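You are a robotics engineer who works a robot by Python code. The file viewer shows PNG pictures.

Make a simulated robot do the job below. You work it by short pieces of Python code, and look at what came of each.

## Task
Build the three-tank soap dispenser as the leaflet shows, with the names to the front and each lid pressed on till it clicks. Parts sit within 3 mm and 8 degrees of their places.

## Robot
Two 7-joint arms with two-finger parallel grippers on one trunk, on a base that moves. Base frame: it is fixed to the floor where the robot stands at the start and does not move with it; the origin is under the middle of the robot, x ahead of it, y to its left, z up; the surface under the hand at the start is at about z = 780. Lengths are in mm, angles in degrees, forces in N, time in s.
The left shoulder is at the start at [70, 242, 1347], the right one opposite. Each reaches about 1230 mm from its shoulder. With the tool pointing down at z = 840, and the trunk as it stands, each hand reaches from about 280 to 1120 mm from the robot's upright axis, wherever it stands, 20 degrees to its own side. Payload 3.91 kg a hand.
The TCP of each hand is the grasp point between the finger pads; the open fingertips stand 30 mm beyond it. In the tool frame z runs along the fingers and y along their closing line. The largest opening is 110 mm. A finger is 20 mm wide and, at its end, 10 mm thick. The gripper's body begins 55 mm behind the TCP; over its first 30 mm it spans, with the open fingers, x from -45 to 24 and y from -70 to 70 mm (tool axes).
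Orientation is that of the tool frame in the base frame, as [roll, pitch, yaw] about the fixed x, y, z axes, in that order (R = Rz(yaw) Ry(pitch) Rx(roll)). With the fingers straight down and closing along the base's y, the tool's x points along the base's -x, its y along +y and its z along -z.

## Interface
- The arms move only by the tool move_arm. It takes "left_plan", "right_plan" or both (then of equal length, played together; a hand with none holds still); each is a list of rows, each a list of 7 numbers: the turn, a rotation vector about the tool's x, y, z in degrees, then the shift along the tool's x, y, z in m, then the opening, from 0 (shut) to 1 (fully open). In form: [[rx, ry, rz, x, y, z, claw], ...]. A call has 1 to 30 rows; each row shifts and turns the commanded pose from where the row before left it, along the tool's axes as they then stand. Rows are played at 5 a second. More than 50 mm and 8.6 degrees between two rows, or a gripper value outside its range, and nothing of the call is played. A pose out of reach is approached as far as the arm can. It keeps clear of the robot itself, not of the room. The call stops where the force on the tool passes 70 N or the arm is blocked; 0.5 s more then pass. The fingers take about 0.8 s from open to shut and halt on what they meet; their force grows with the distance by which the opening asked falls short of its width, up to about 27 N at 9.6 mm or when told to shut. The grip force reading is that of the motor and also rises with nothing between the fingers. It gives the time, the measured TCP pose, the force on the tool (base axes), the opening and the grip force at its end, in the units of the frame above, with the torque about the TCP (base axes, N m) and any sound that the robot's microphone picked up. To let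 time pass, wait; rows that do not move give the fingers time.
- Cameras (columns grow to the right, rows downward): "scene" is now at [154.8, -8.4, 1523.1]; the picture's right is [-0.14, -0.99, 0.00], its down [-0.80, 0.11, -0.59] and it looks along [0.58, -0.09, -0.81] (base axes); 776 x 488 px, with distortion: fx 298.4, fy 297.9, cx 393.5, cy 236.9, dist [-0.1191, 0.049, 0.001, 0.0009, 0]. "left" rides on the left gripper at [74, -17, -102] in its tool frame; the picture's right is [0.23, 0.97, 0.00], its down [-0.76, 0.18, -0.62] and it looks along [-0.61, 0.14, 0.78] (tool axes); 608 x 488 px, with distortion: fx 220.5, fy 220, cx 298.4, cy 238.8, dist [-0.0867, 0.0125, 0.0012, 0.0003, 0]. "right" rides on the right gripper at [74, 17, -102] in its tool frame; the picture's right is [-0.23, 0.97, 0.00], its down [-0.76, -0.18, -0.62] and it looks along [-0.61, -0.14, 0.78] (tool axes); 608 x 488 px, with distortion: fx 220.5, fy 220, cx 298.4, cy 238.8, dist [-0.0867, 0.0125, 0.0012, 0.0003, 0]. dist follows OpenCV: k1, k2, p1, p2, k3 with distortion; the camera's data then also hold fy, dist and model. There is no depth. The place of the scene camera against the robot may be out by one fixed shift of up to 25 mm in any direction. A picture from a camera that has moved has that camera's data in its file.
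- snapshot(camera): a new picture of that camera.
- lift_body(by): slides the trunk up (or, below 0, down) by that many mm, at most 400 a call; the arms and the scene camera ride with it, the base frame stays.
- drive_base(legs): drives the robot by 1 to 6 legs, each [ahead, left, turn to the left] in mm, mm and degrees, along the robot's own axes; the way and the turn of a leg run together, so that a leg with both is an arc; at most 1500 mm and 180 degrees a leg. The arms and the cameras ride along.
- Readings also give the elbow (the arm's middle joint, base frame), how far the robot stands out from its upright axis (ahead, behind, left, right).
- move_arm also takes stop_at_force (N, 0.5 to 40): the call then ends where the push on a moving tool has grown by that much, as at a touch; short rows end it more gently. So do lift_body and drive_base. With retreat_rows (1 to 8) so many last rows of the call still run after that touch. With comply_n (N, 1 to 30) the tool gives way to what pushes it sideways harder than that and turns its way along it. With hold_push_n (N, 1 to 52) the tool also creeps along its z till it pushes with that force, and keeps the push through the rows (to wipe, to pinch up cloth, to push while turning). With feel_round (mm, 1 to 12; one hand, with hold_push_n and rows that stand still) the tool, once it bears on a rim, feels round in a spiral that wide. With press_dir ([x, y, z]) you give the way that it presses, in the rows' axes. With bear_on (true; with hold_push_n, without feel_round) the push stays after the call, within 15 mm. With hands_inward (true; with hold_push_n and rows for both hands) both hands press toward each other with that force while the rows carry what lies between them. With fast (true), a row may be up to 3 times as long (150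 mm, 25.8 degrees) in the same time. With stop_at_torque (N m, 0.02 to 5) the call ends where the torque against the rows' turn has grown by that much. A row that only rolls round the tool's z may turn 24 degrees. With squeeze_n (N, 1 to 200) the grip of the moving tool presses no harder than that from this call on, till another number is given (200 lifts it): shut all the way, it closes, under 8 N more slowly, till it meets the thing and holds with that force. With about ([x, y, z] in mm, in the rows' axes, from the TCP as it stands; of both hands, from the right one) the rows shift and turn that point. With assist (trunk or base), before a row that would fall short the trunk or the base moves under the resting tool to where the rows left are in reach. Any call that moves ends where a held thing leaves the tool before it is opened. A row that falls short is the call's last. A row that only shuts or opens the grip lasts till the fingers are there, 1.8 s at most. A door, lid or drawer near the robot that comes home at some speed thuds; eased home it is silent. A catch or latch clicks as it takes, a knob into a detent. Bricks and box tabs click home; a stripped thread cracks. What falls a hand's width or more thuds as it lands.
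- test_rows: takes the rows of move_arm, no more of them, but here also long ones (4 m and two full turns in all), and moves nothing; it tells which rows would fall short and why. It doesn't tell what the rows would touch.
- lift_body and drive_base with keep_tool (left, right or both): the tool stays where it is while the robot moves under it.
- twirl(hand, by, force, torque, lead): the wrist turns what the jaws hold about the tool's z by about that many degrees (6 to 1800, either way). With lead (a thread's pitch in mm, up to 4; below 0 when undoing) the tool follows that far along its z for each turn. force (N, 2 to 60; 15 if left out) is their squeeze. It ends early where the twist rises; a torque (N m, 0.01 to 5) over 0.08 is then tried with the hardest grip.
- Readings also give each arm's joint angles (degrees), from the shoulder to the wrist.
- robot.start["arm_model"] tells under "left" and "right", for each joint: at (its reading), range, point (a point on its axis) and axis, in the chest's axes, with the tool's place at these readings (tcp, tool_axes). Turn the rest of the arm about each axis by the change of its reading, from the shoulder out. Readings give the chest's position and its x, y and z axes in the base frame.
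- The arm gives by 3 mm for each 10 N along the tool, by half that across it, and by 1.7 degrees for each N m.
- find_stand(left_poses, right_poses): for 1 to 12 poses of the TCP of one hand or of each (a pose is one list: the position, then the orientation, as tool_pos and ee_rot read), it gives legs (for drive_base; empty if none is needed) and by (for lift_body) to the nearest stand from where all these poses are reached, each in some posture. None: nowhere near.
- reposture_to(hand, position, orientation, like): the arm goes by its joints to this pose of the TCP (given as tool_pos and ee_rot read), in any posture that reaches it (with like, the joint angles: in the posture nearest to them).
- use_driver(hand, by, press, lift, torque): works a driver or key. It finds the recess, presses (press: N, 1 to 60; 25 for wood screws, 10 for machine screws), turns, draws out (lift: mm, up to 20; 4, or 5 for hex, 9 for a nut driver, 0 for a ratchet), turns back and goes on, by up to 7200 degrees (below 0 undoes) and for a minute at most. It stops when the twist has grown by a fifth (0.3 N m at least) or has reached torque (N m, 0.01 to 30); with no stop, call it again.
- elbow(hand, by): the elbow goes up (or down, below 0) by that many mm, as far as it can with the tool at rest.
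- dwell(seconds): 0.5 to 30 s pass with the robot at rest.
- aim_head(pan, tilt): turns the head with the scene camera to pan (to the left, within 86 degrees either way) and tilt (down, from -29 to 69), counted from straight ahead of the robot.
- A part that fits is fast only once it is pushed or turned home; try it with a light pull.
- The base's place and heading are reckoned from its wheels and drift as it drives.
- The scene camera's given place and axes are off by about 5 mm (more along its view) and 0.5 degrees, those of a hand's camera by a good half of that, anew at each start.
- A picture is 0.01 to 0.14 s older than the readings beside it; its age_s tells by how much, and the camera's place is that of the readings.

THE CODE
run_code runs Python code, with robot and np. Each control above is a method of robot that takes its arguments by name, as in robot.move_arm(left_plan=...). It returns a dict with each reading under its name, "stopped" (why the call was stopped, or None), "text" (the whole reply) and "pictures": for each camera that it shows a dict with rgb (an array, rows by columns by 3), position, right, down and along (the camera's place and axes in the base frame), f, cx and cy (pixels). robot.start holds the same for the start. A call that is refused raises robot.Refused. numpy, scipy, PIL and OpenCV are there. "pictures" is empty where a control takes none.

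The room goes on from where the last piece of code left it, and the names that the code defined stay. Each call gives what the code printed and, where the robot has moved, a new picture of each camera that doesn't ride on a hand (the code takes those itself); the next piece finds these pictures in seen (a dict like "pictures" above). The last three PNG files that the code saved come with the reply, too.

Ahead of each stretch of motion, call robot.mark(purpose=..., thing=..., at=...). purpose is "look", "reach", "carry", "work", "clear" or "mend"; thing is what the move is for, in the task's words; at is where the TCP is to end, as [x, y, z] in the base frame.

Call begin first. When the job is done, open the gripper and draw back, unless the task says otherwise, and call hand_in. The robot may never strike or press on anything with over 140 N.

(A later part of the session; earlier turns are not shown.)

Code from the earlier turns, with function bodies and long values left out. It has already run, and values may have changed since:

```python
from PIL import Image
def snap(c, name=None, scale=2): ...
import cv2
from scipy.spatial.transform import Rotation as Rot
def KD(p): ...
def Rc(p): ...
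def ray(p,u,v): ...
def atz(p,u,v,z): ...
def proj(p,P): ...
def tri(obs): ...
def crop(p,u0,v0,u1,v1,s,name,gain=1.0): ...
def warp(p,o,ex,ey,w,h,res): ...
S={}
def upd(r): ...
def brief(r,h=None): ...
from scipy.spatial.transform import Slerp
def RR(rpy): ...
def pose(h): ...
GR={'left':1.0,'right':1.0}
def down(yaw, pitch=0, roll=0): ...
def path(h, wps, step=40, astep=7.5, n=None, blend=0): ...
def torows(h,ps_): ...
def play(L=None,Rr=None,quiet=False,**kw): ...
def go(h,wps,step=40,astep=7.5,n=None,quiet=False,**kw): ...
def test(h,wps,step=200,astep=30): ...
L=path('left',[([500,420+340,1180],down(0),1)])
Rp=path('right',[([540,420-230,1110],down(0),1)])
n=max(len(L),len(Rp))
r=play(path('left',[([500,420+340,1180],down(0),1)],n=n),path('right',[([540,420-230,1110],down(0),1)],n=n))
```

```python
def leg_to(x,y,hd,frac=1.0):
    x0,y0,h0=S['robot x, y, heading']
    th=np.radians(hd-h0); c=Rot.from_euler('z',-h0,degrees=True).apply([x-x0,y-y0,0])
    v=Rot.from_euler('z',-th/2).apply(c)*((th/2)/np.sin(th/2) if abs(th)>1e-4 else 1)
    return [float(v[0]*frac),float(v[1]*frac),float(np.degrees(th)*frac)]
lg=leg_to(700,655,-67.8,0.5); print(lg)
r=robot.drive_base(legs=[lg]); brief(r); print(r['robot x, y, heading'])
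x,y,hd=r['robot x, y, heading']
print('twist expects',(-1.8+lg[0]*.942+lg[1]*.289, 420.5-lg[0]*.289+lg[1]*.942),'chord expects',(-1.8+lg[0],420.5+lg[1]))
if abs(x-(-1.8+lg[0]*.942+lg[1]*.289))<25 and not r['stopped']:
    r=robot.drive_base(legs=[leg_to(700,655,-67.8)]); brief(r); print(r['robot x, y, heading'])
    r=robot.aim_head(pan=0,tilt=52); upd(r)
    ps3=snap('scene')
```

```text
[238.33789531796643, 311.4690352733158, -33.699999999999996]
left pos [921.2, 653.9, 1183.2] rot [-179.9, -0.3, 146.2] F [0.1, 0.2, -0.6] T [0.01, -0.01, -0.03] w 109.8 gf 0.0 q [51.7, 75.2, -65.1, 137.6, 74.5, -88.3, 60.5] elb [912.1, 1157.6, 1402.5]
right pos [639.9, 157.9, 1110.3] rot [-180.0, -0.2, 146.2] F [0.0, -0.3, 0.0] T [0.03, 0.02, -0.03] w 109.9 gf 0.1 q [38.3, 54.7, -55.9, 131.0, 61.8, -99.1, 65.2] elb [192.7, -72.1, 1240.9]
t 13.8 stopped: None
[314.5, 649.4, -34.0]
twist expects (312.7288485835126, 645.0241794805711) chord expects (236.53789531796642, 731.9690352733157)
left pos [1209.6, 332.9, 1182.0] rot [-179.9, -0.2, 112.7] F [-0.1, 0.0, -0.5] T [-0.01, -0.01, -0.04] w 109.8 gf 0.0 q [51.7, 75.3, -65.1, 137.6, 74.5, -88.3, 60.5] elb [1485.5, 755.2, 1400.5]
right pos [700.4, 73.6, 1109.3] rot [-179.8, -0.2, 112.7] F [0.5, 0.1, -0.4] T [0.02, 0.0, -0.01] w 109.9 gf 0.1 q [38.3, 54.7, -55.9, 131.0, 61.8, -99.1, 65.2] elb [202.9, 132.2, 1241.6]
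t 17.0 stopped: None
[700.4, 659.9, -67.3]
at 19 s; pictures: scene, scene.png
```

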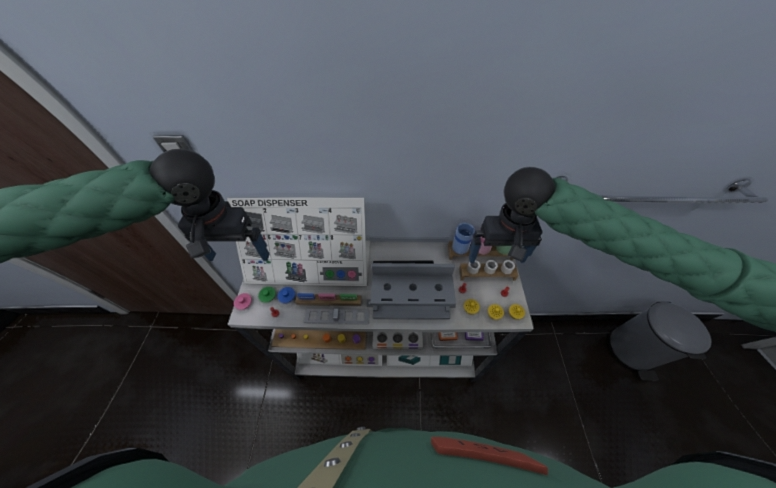

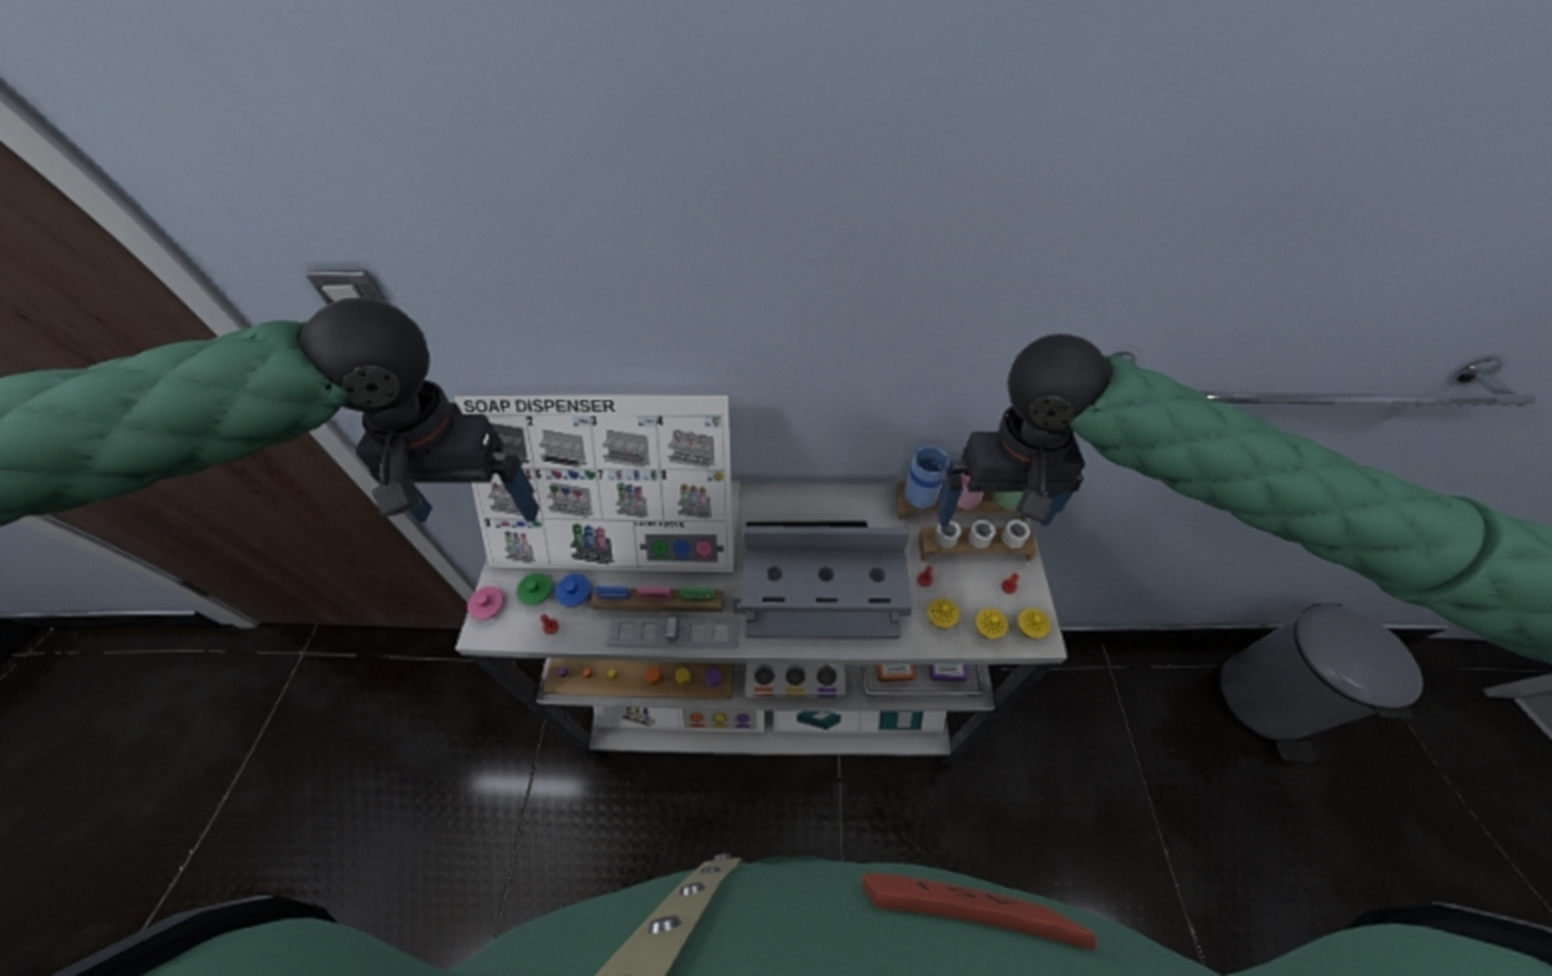

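```python
def shot(c,n=4):
    ims=[]
    for i in range(n):
        p=robot.snapshot(camera=c)['pictures'][c]; ims.append(p['rgb'].astype(float))
    p=dict(p); p['rgb']=np.clip(np.mean(ims,0)+.5,0,255).astype(np.uint8); return p
def save(p,name,s=2,gain=1.0,rot=False):
    im=Image.fromarray(np.clip(p['rgb']*float(gain),0,255).astype(np.uint8)); im=im.resize((im.width*s,im.height*s),Image.BICUBIC)
    if rot: im=im.rotate(180)
    im.save(name)
ps3=shot('scene',6); pl3=shot('left'); pr3=shot('right')
a=atz(ps3,457/2,650/2,780); b=atz(ps3,1066/2,658/2,780); print(a,b,np.linalg.norm(a-b),np.degrees(np.arctan2(*(a-b)[1::-1])))
crop(ps3,220,190,550,345,5,'a.png',1.3); save(pl3,'left.png'); save(pr3,'right.png')
```

```text
[1376.7  414.3  780. ] [484.3  50.7 780. ] 963.6926346372867 22.16943124020365
at 19 s; pictures: a.png, left.png, right.png
```

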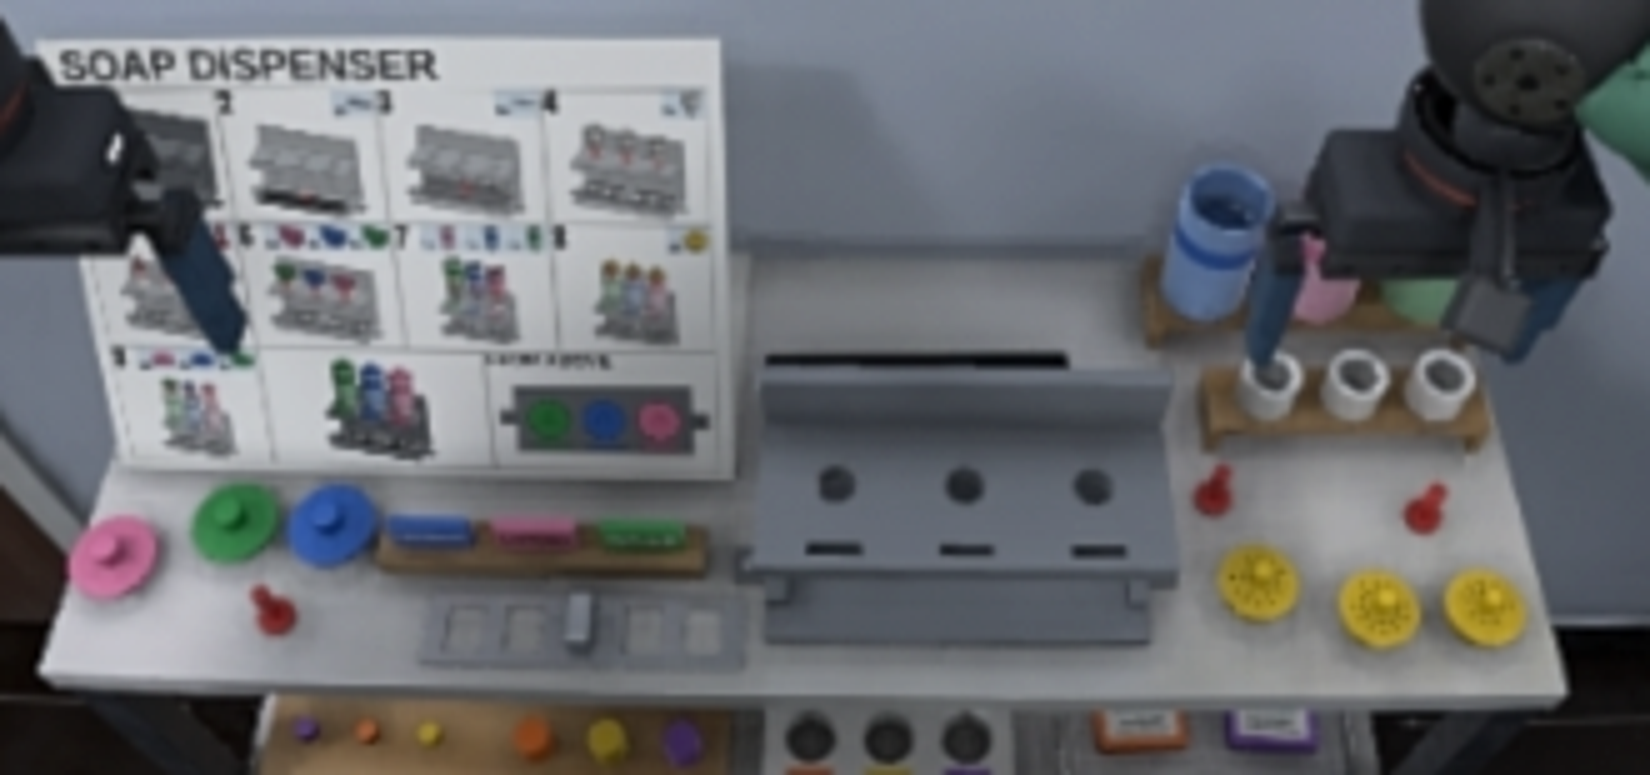

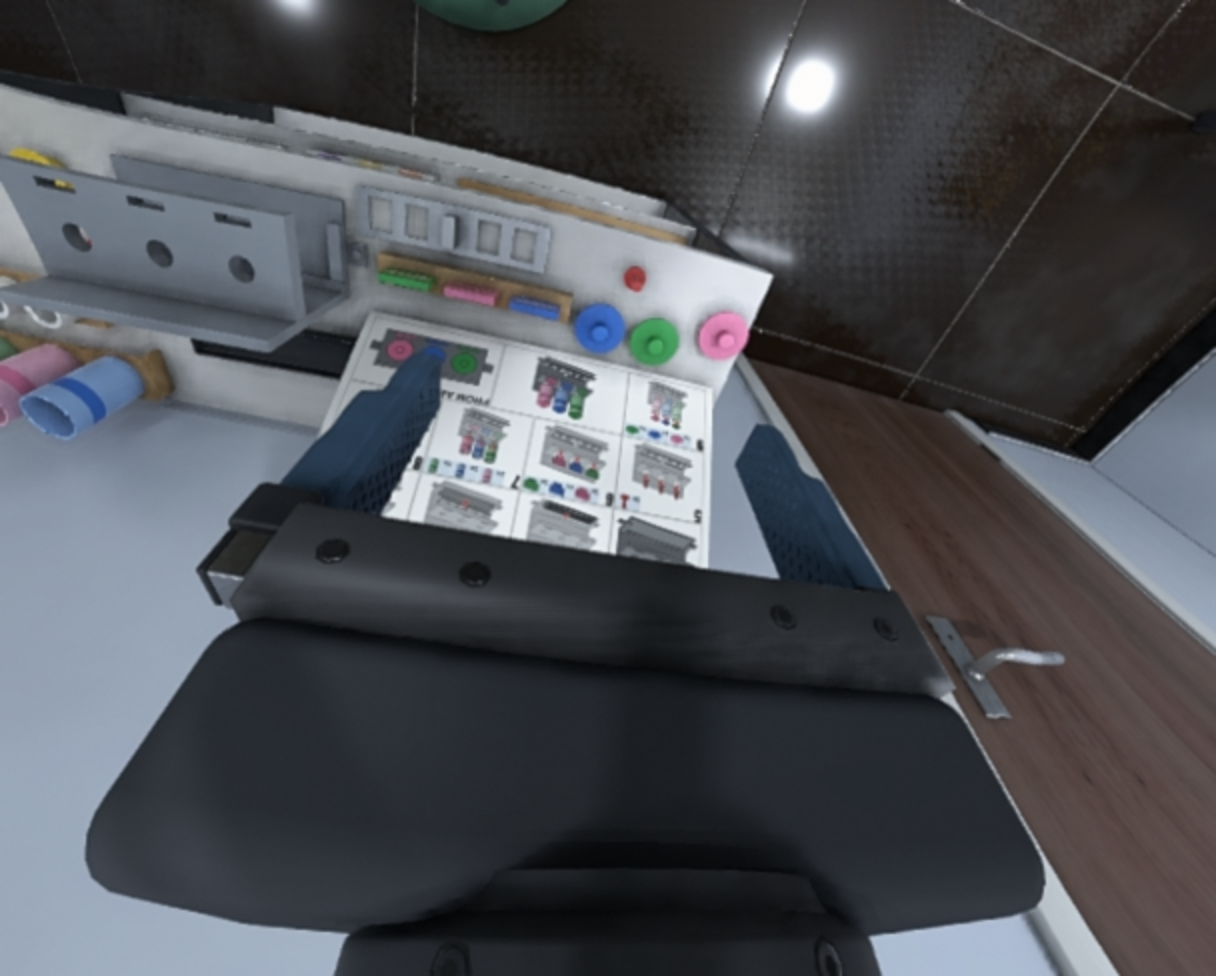

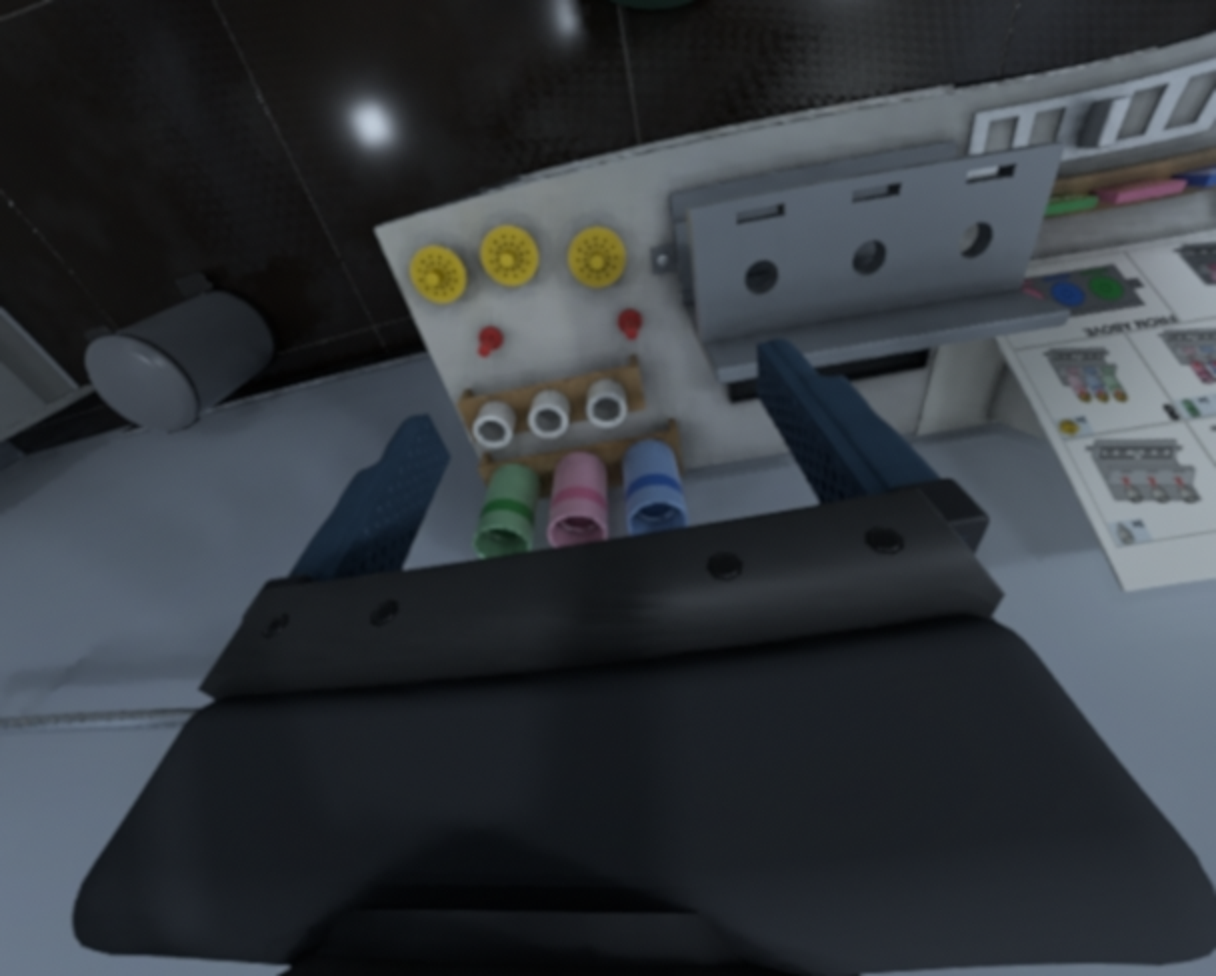

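```python
WO=np.array([484.3,50.7,0]); WR=Rot.from_euler('z',-67.83,degrees=True)
def toW(P): return WR.inv().apply(np.array(P,float)-WO)
def toB(P): return WR.apply(np.array(P,float))+WO
def camW(p):
    p=dict(p); p['position']=toW(p['position'])
    for k in('right','down','along'): p[k]=WR.inv().apply(np.array(p[k],float))
    return p
def pose(h): return toW(S[h+'_tool_pos']), WR.inv()*RR(S[h+'_ee_rot'])
def ypr(R):
    e=(R*RR([180,0,180]).inv()).as_euler('ZYX',degrees=True); return np.array([e[0],-e[1],e[2]])
_shot=shot
def shot(c,n=4):
    p=camW(_shot(c,n))
    if c!='scene': p['tool']=pose(c)
    p['name']=c
    return p
def brief(r,h=None):
    upd(r)
    for hh in ([h] if h else ['left','right']):
        p,R=pose(hh)
        print(hh,'W',p,'ypr',ypr(R),'F',WR.inv().apply(r[hh+'_ft_force']),'T',np.round(WR.inv().apply(r[hh+'_wrist_torque']),2).tolist(),'w',r[hh+'_gripper_width'],'gf',r[hh+'_gripper_force'],'q',np.round(r[hh+'_joint angles']).astype(int),'elb',toW(r[hh+'_elbow']).round())
    print('t',r['time_s'],'stopped:',r['stopped'])
    known=('time_s','left_','right_','trunk travel','robot x','stands out','chest','head pan')
    for l in r['text'].split('\n'):
        if not l.startswith(known) and 'joints allow' not in l: print('  >',l)
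def mark(purpose,thing,at): robot.mark(purpose=purpose,thing=thing,at=[float(x) for x in toB(at)])
ps3=shot('scene',6); pl3=shot('left'); pr3=shot('right')
print(pose('left')[0],ypr(pose('left')[1]),pose('right')[0],toW([*S['robot x, y, heading'][:2],0]),ps3['position'])
A=lambda u,v:(ps3,220+u/5-.4,190+v/5-.4)
Lf=lambda u,v:(pl3,u/2-.25,v/2-.25)
Rg=lambda u,v:(pr3,u/2-.25,v/2-.25)
print('leaf TR',tri([A(720,38),Rg(1125,591)]))
print('leaf BR',tri([A(735,478),Lf(372,311)]))
print('leaf 7/8 corner',tri([A(551,223),Lf(425,470)]))
print('hole L',tri([A(836,484),Lf(241,269),Rg(976,239)]))
print('hole M',tri([A(964,485),Lf(159,253),Rg(869,257)]))
print('hole R',tri([A(1093,487),Lf(76,236),Rg(761,277)]))
print('corner FR',tri([A(1567,692),Rg(375,228)]))
print('corner FL',tri([A(38,668),Lf(773,274)]))
print('wall top R',tri([A(1172,372),Rg(722,378)]))
print('wall top L',tri([A(760,370),Rg(1068,318),Lf(270,347)]))
Image.fromarray(warp(ps3,[380,1000,780],[0,-1,0],[-1,0,0],1040,420,.65)).save('a.png')
```

```text
[  12.9  778.1 1184. ] [ 0.5 -0.1 -0.1] [  59.9  206.6 1109.9] [-482.7  430.     0. ] [-328.9  434.9 1672.9]
leaf TR (array([ 291.6,  529.9, 1051.5]), [array([-0.5,  1.5]), array([-0.5,  3.4])])
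leaf BR (array([161.7, 532.3, 759.4]), [array([-0.2,  0.8]), array([-0.4,  1.1])])
leaf 7/8 corner (array([261.7, 646.6, 914.6]), [array([0.1, 0.9]), array([-0.1,  1.4])])
hole L (array([ 88.9, 466.2, 889.3]), [array([-2.8,  0.7]), array([-3.5, -1.1]), array([-4. ,  2.9])])
hole M (array([ 88.8, 390.8, 888.7]), [array([-2.7,  0.9]), array([-3.5, -0.8]), array([-3.8,  2.8])])
hole R (array([ 88.5, 315. , 887.6]), [array([-2.9,  0.9]), array([-3.6, -0.6]), array([-3.9,  2.4])])
corner FR (array([ -0.8,  12.4, 787.6]), [array([-2.9,  0.4]), array([-4.8,  1.5])])
corner FL (array([  6.7, 973.2, 776.3]), [array([-0.3,  0.1]), array([-0.4,  0.1])])
wall top R (array([112.9, 271.5, 978.2]), [array([0.1, 0.5]), array([0.5, 1.2])])
wall top L (array([136.8, 511.2, 935.4]), [array([-2.9,  1.2]), array([-4.6,  2.7]), array([-3.8, -0.1])])
at 19 s; pictures: a.png
```

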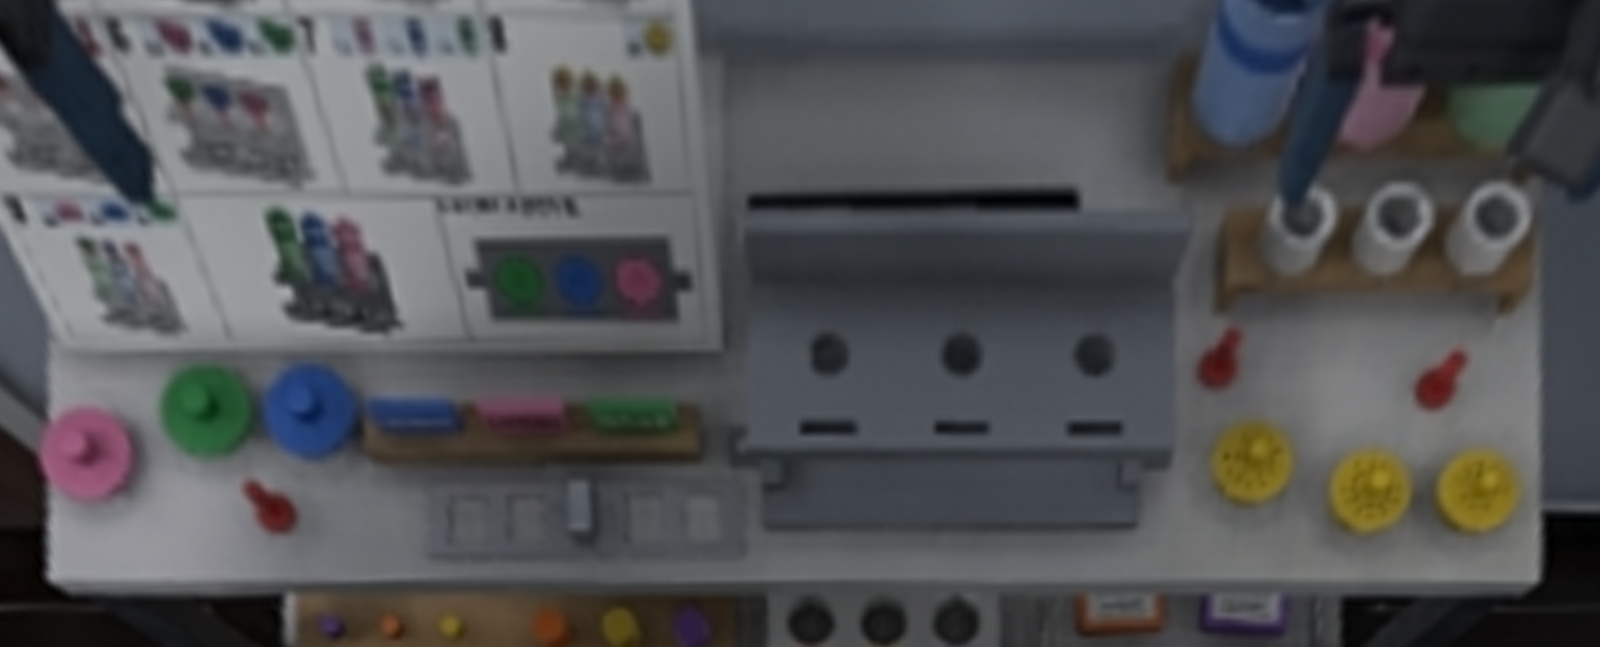

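```python
def campose(h,p,R):
    base=pl3 if h=='left' else pr3
    tp,tR=base['tool']
    c=dict(base); c['position']=np.array(p)+R.apply(tR.inv().apply(base['position']-tp))
    for k in('right','down','along'): c[k]=R.apply(tR.inv().apply(base[k]))
    return c
for P,pit in [([150,765,1030],55),([140,765,1020],50),([130,765,1000],55)]:
    c=campose('left',P,down(0,pit))
    pts=[[155+135*t,y,780+270*t] for t in(0,.3,.6,.9) for y in(540,750,960)]
    print(P,pit,c['position'],proj(c,pts).round().reshape(4,6))
test('left',[([140,765,1020],down(0,50),1)])
```

```text
[150, 765, 1030] 55 [  26.3  747.5 1028.1] [[ -831. -1649.   351.  -175.   610.   -43.]
 [   15.   -73.   313.    19.   520.    98.]
 [   64.    89.   289.   134.   472.   184.]
 [   83.   184.   273.   219.   433.   250.]]
[140, 765, 1020] 50 [  16.6  747.5 1028.9] [[ -70. -335.  331.  -70.  543.   22.]
 [  58.   -1.  305.   57.  495.  122.]
 [  75.  118.  284.  158.  458.  202.]
 [  87.  205.  269.  237.  425.  265.]]
[130, 765, 1000] 55 [  6.3 747.5 998.1] [[-142. -395.  331.  -67.  555.   30.]
 [  51.   12.  302.   69.  497.  134.]
 [  76.  130.  282.  170.  454.  211.]
 [  93.  212.  268.  243.  419.  270.]]
every row is in reach
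at 19 s; pictures: scene
```

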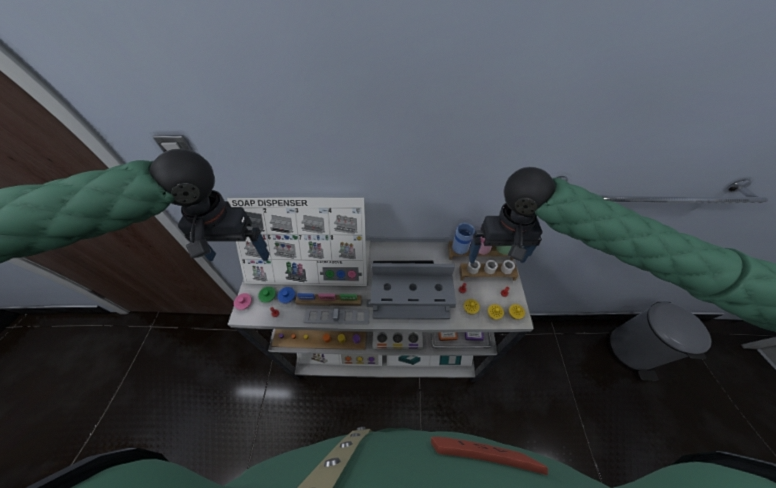

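```python
mark('look','leaflet',[140,740,1000])
go('left',[([140,740,1000],down(0,55),1)])
pl4=shot('left',6); save(pl4,'left.png',2,1,True)
es=np.array([135,0,270.]);es/=np.linalg.norm(es)
Image.fromarray(warp(pl4,np.array([155,990,780])+es*320,[0,-1,0],-es,480,330,.3)).save('a.png')
```

```text
left W [143.  739.3 997.6] ypr [ 0.1 55.2 -0.1] F [ 0.2 -0.6  0.6] T [0.0, 0.01, -0.01] w 109.8 gf 0.1 q [ 30  63 -71 124 -10 -58  86] elb [-275. 1143. 1261.]
t 21.3 stopped: None
at 21 s; pictures: scene, left.png, a.png
```

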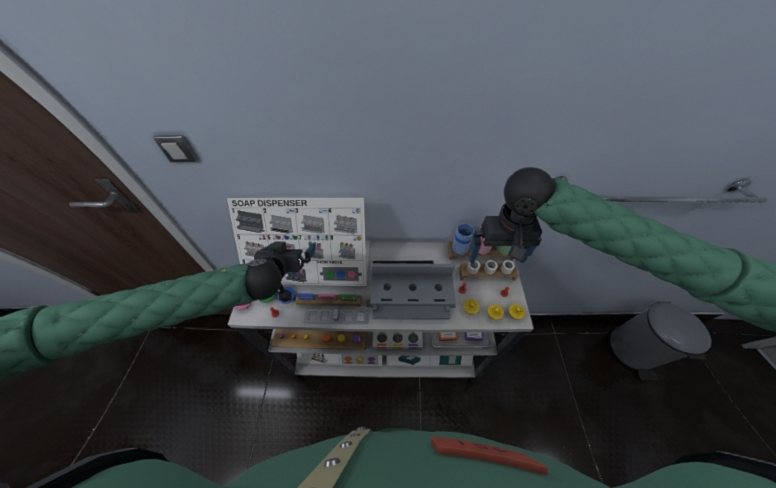

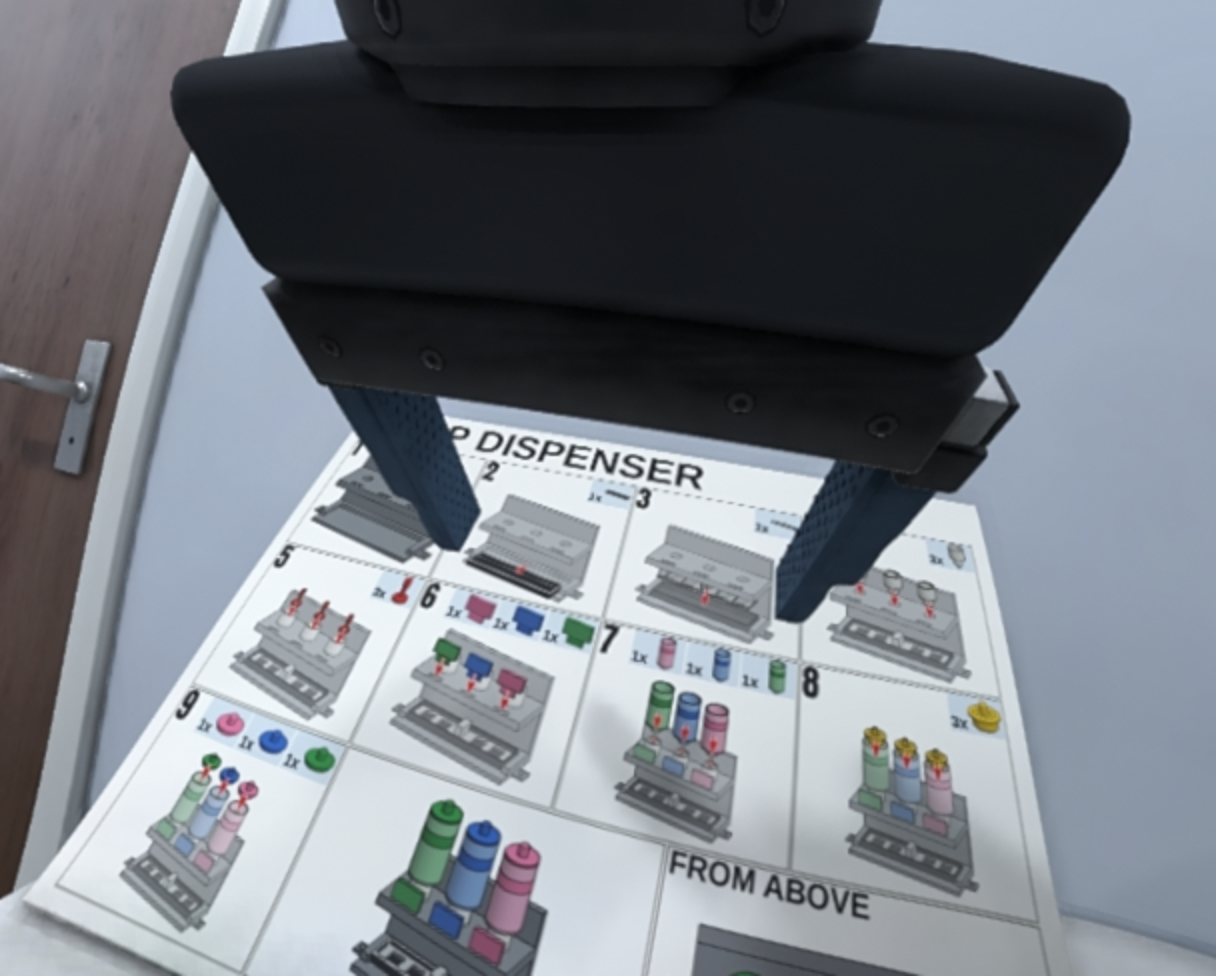

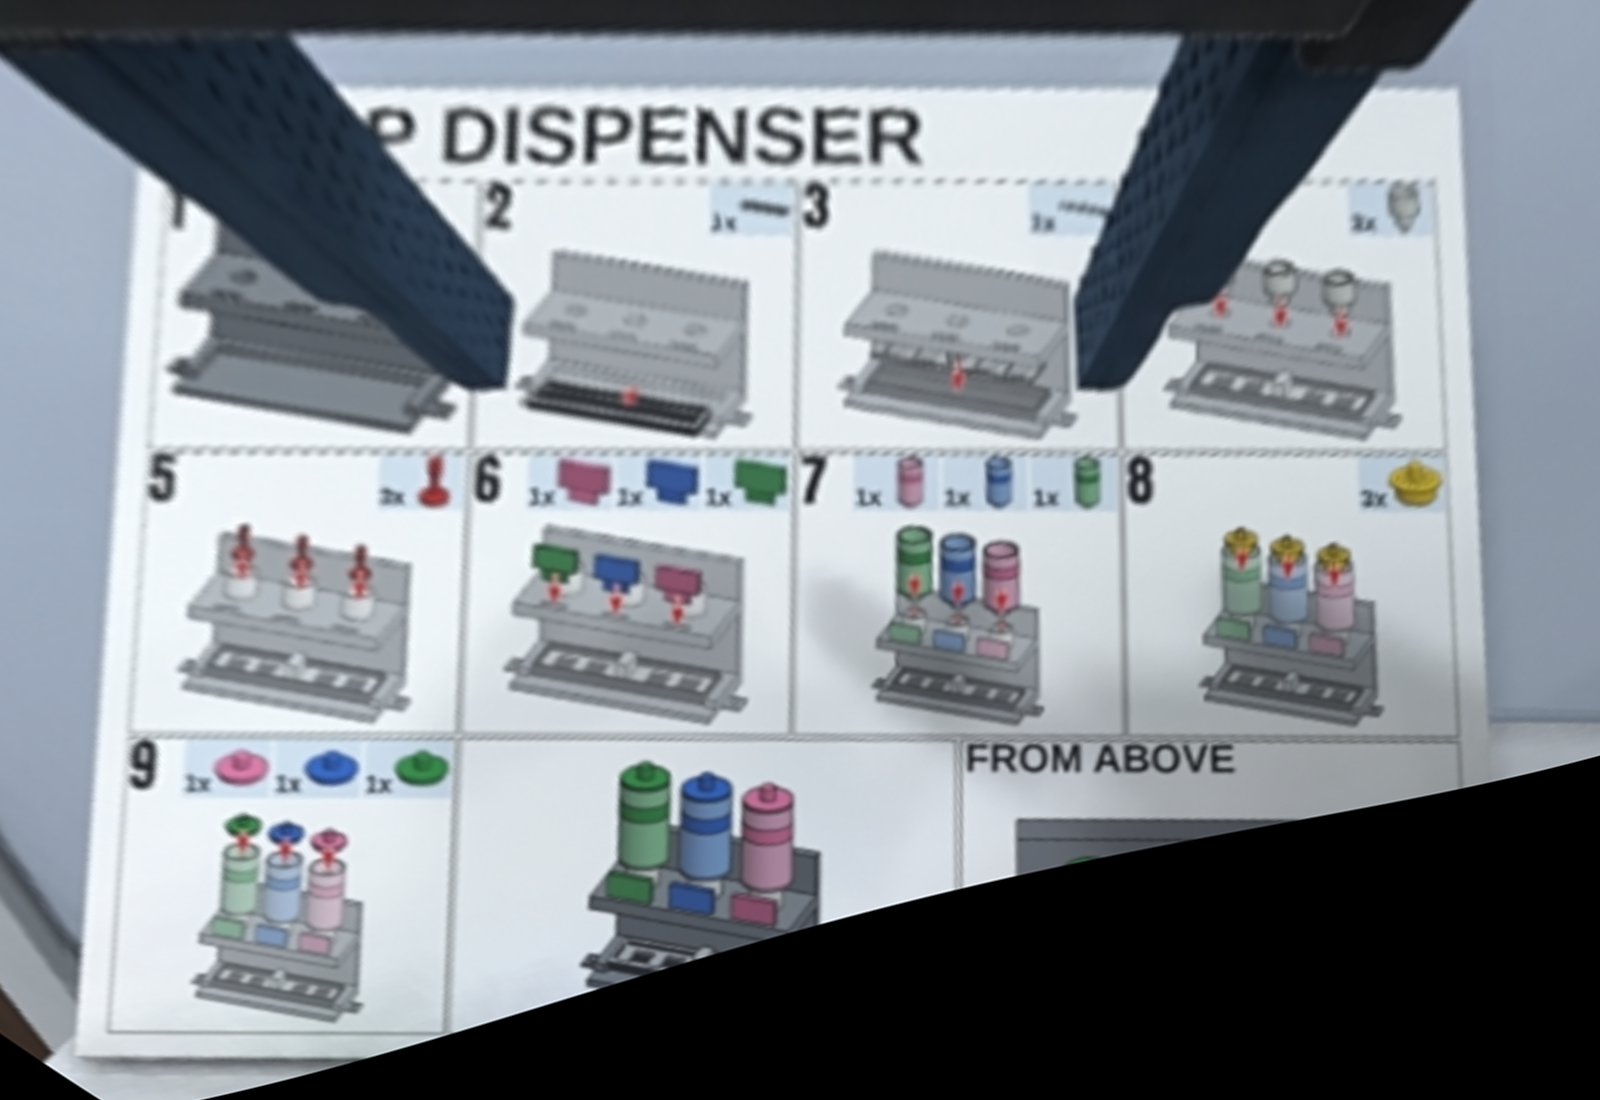

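```python
pl4=shot('left',16)
def lw(p,x0,y0,w,h,res): return warp(p,np.array([155,990-x0,780])+es*(320-y0),[0,-1,0],-es,w,h,res)
def sharpen(im,s=3,a=1.0):
    b=cv2.GaussianBlur(im.astype(np.float32),(0,0),s); return np.clip(im+(im-b)*a,0,255).astype(np.uint8)
Image.fromarray(sharpen(lw(pl4,140,50,200,90,.125),8,.8)).save('a.png')
Image.fromarray(sharpen(lw(pl4,40,135,200,90,.125),8,.8)).save('b.png')
Image.fromarray(sharpen(lw(pl4,160,220,120,90,.125),8,.8)).save('c.png')
```

```text
at 21 s; pictures: a.png, b.png, c.png
```

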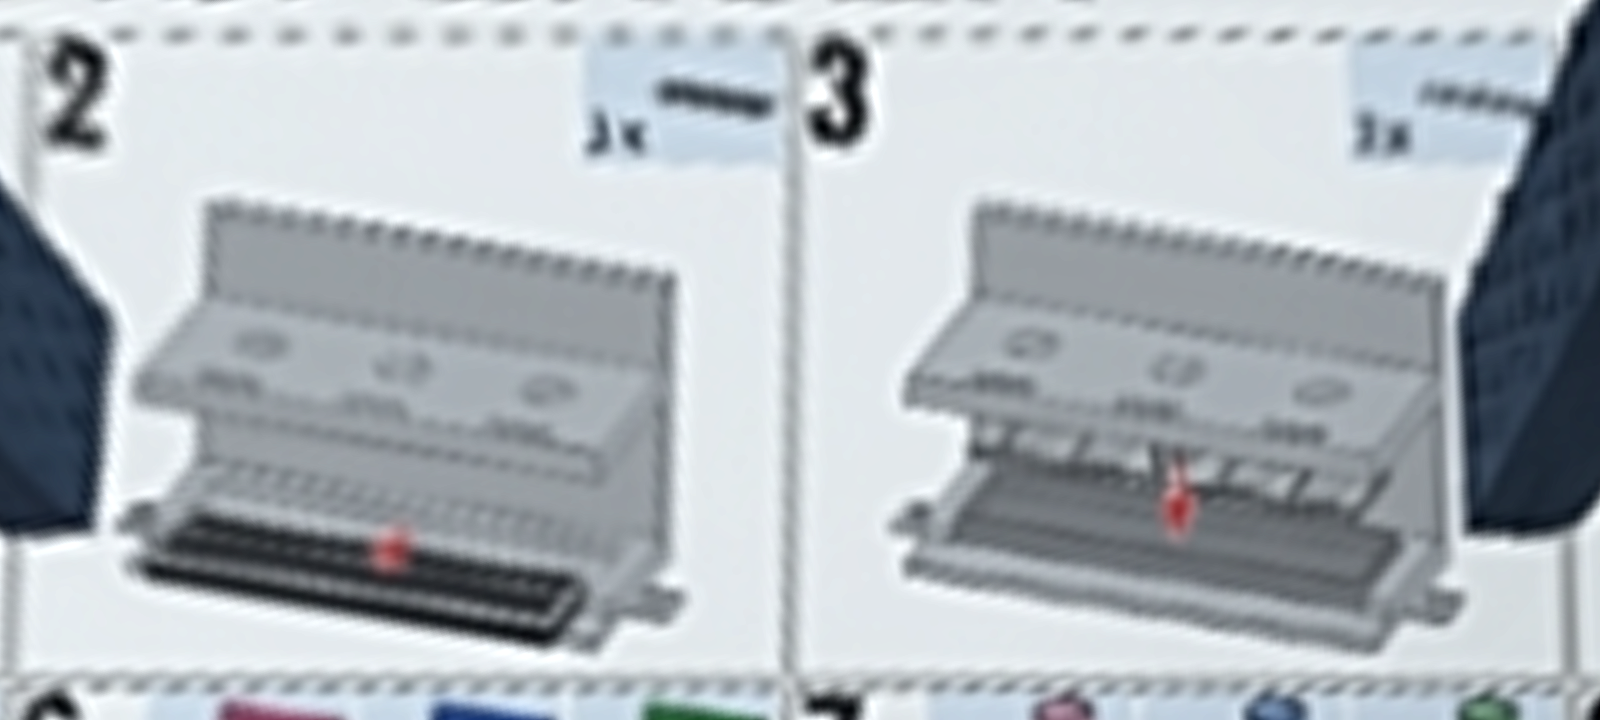

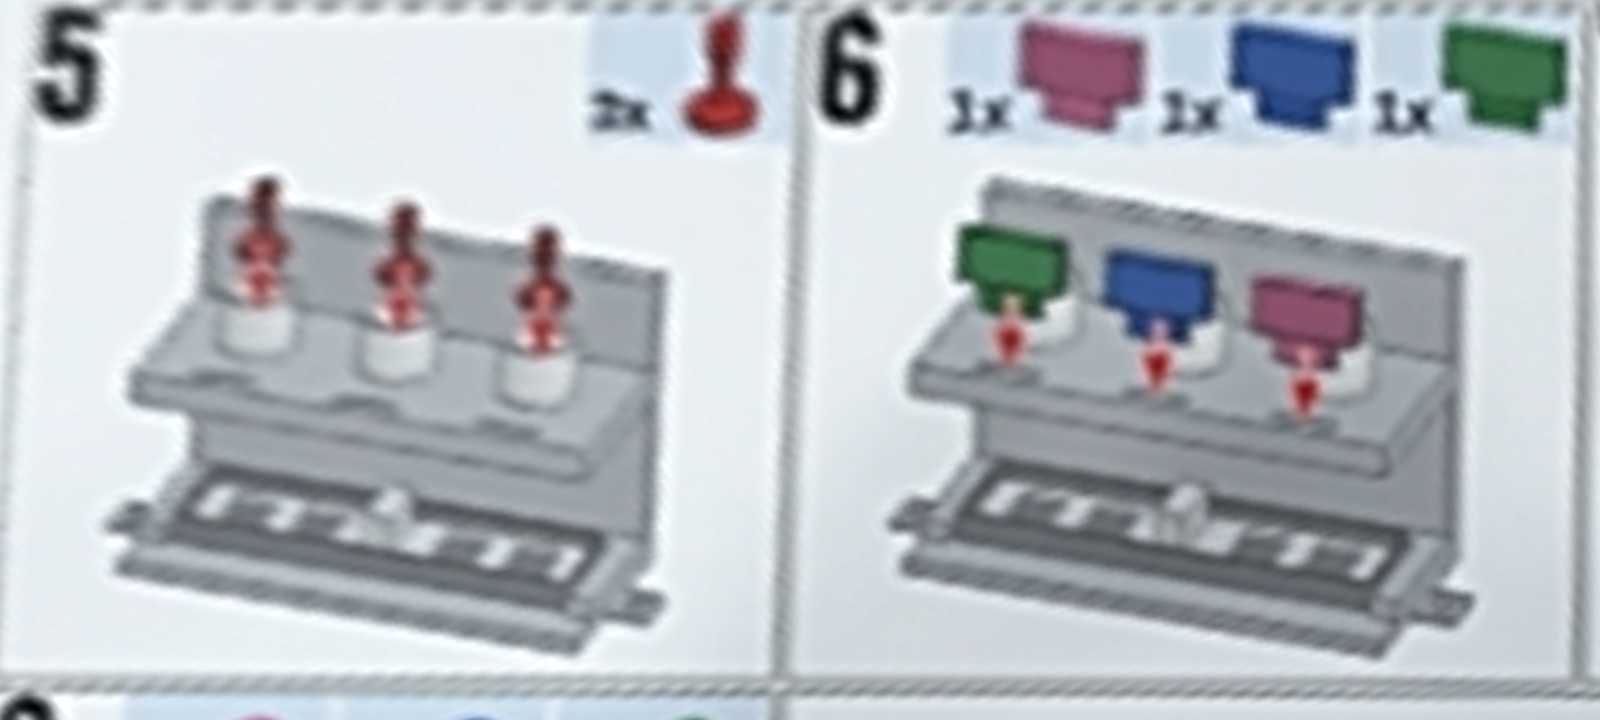

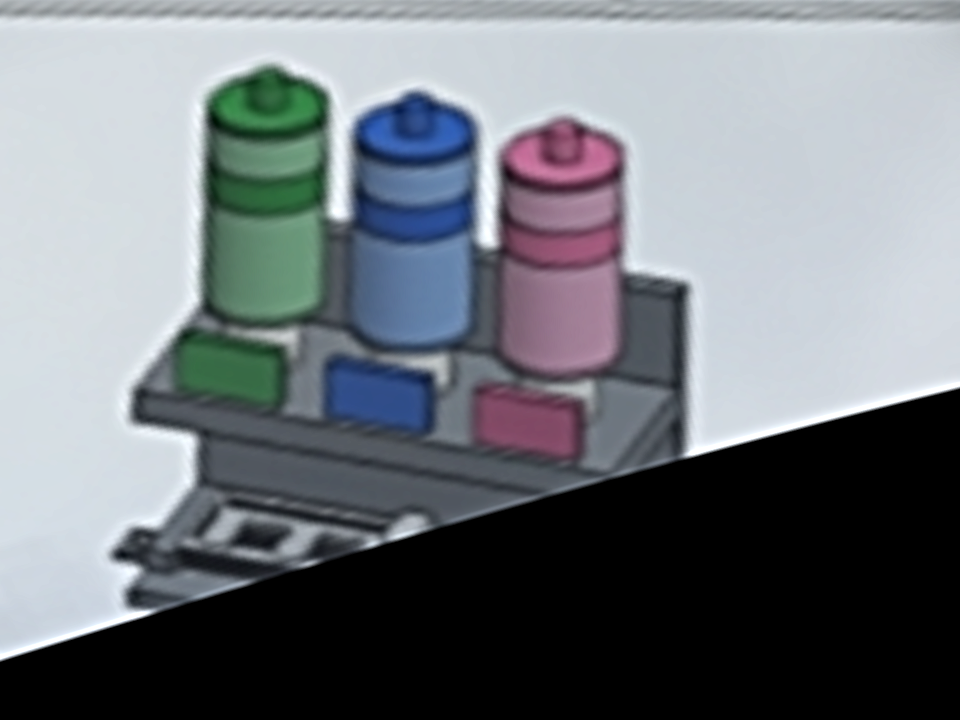

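```python
mark('reach','drip tray and grate',[190,330,1080])
tl=([10,620,950],down(-10,35),1); tr=([190,330,1080],down(45,0),1)
test('left',[tl]); test('right',[tr])
n=8
play(path('left',[tl],n=n),path('right',[tr],n=n))
pl5=shot('left',8); pr5=shot('right',8); save(pl5,'left.png',2,1,True); save(pr5,'right.png',2,1.5,True)
```

```text
every row is in reach
every row is in reach
left W [  9.6 622.2 949.6] ypr [-10.   35.   -0.2] F [0.4 0.8 0.9] T [-0.02, -0.02, 0.02] w 109.8 gf 0.1 q [ 29  57 -79 132   4 -69  74] elb [-254. 1108. 1212.]
right W [ 193.1  331.6 1078.9] ypr [45.   0.1 -0.1] F [-0.7 -0.4 -0.6] T [-0.01, -0.02, -0.01] w 109.9 gf 0.0 q [ 50  38 -66 112  60 -98  21] elb [ -50. -108. 1216.]
t 24.1 stopped: None
at 24 s; pictures: scene, left.png, right.png
```

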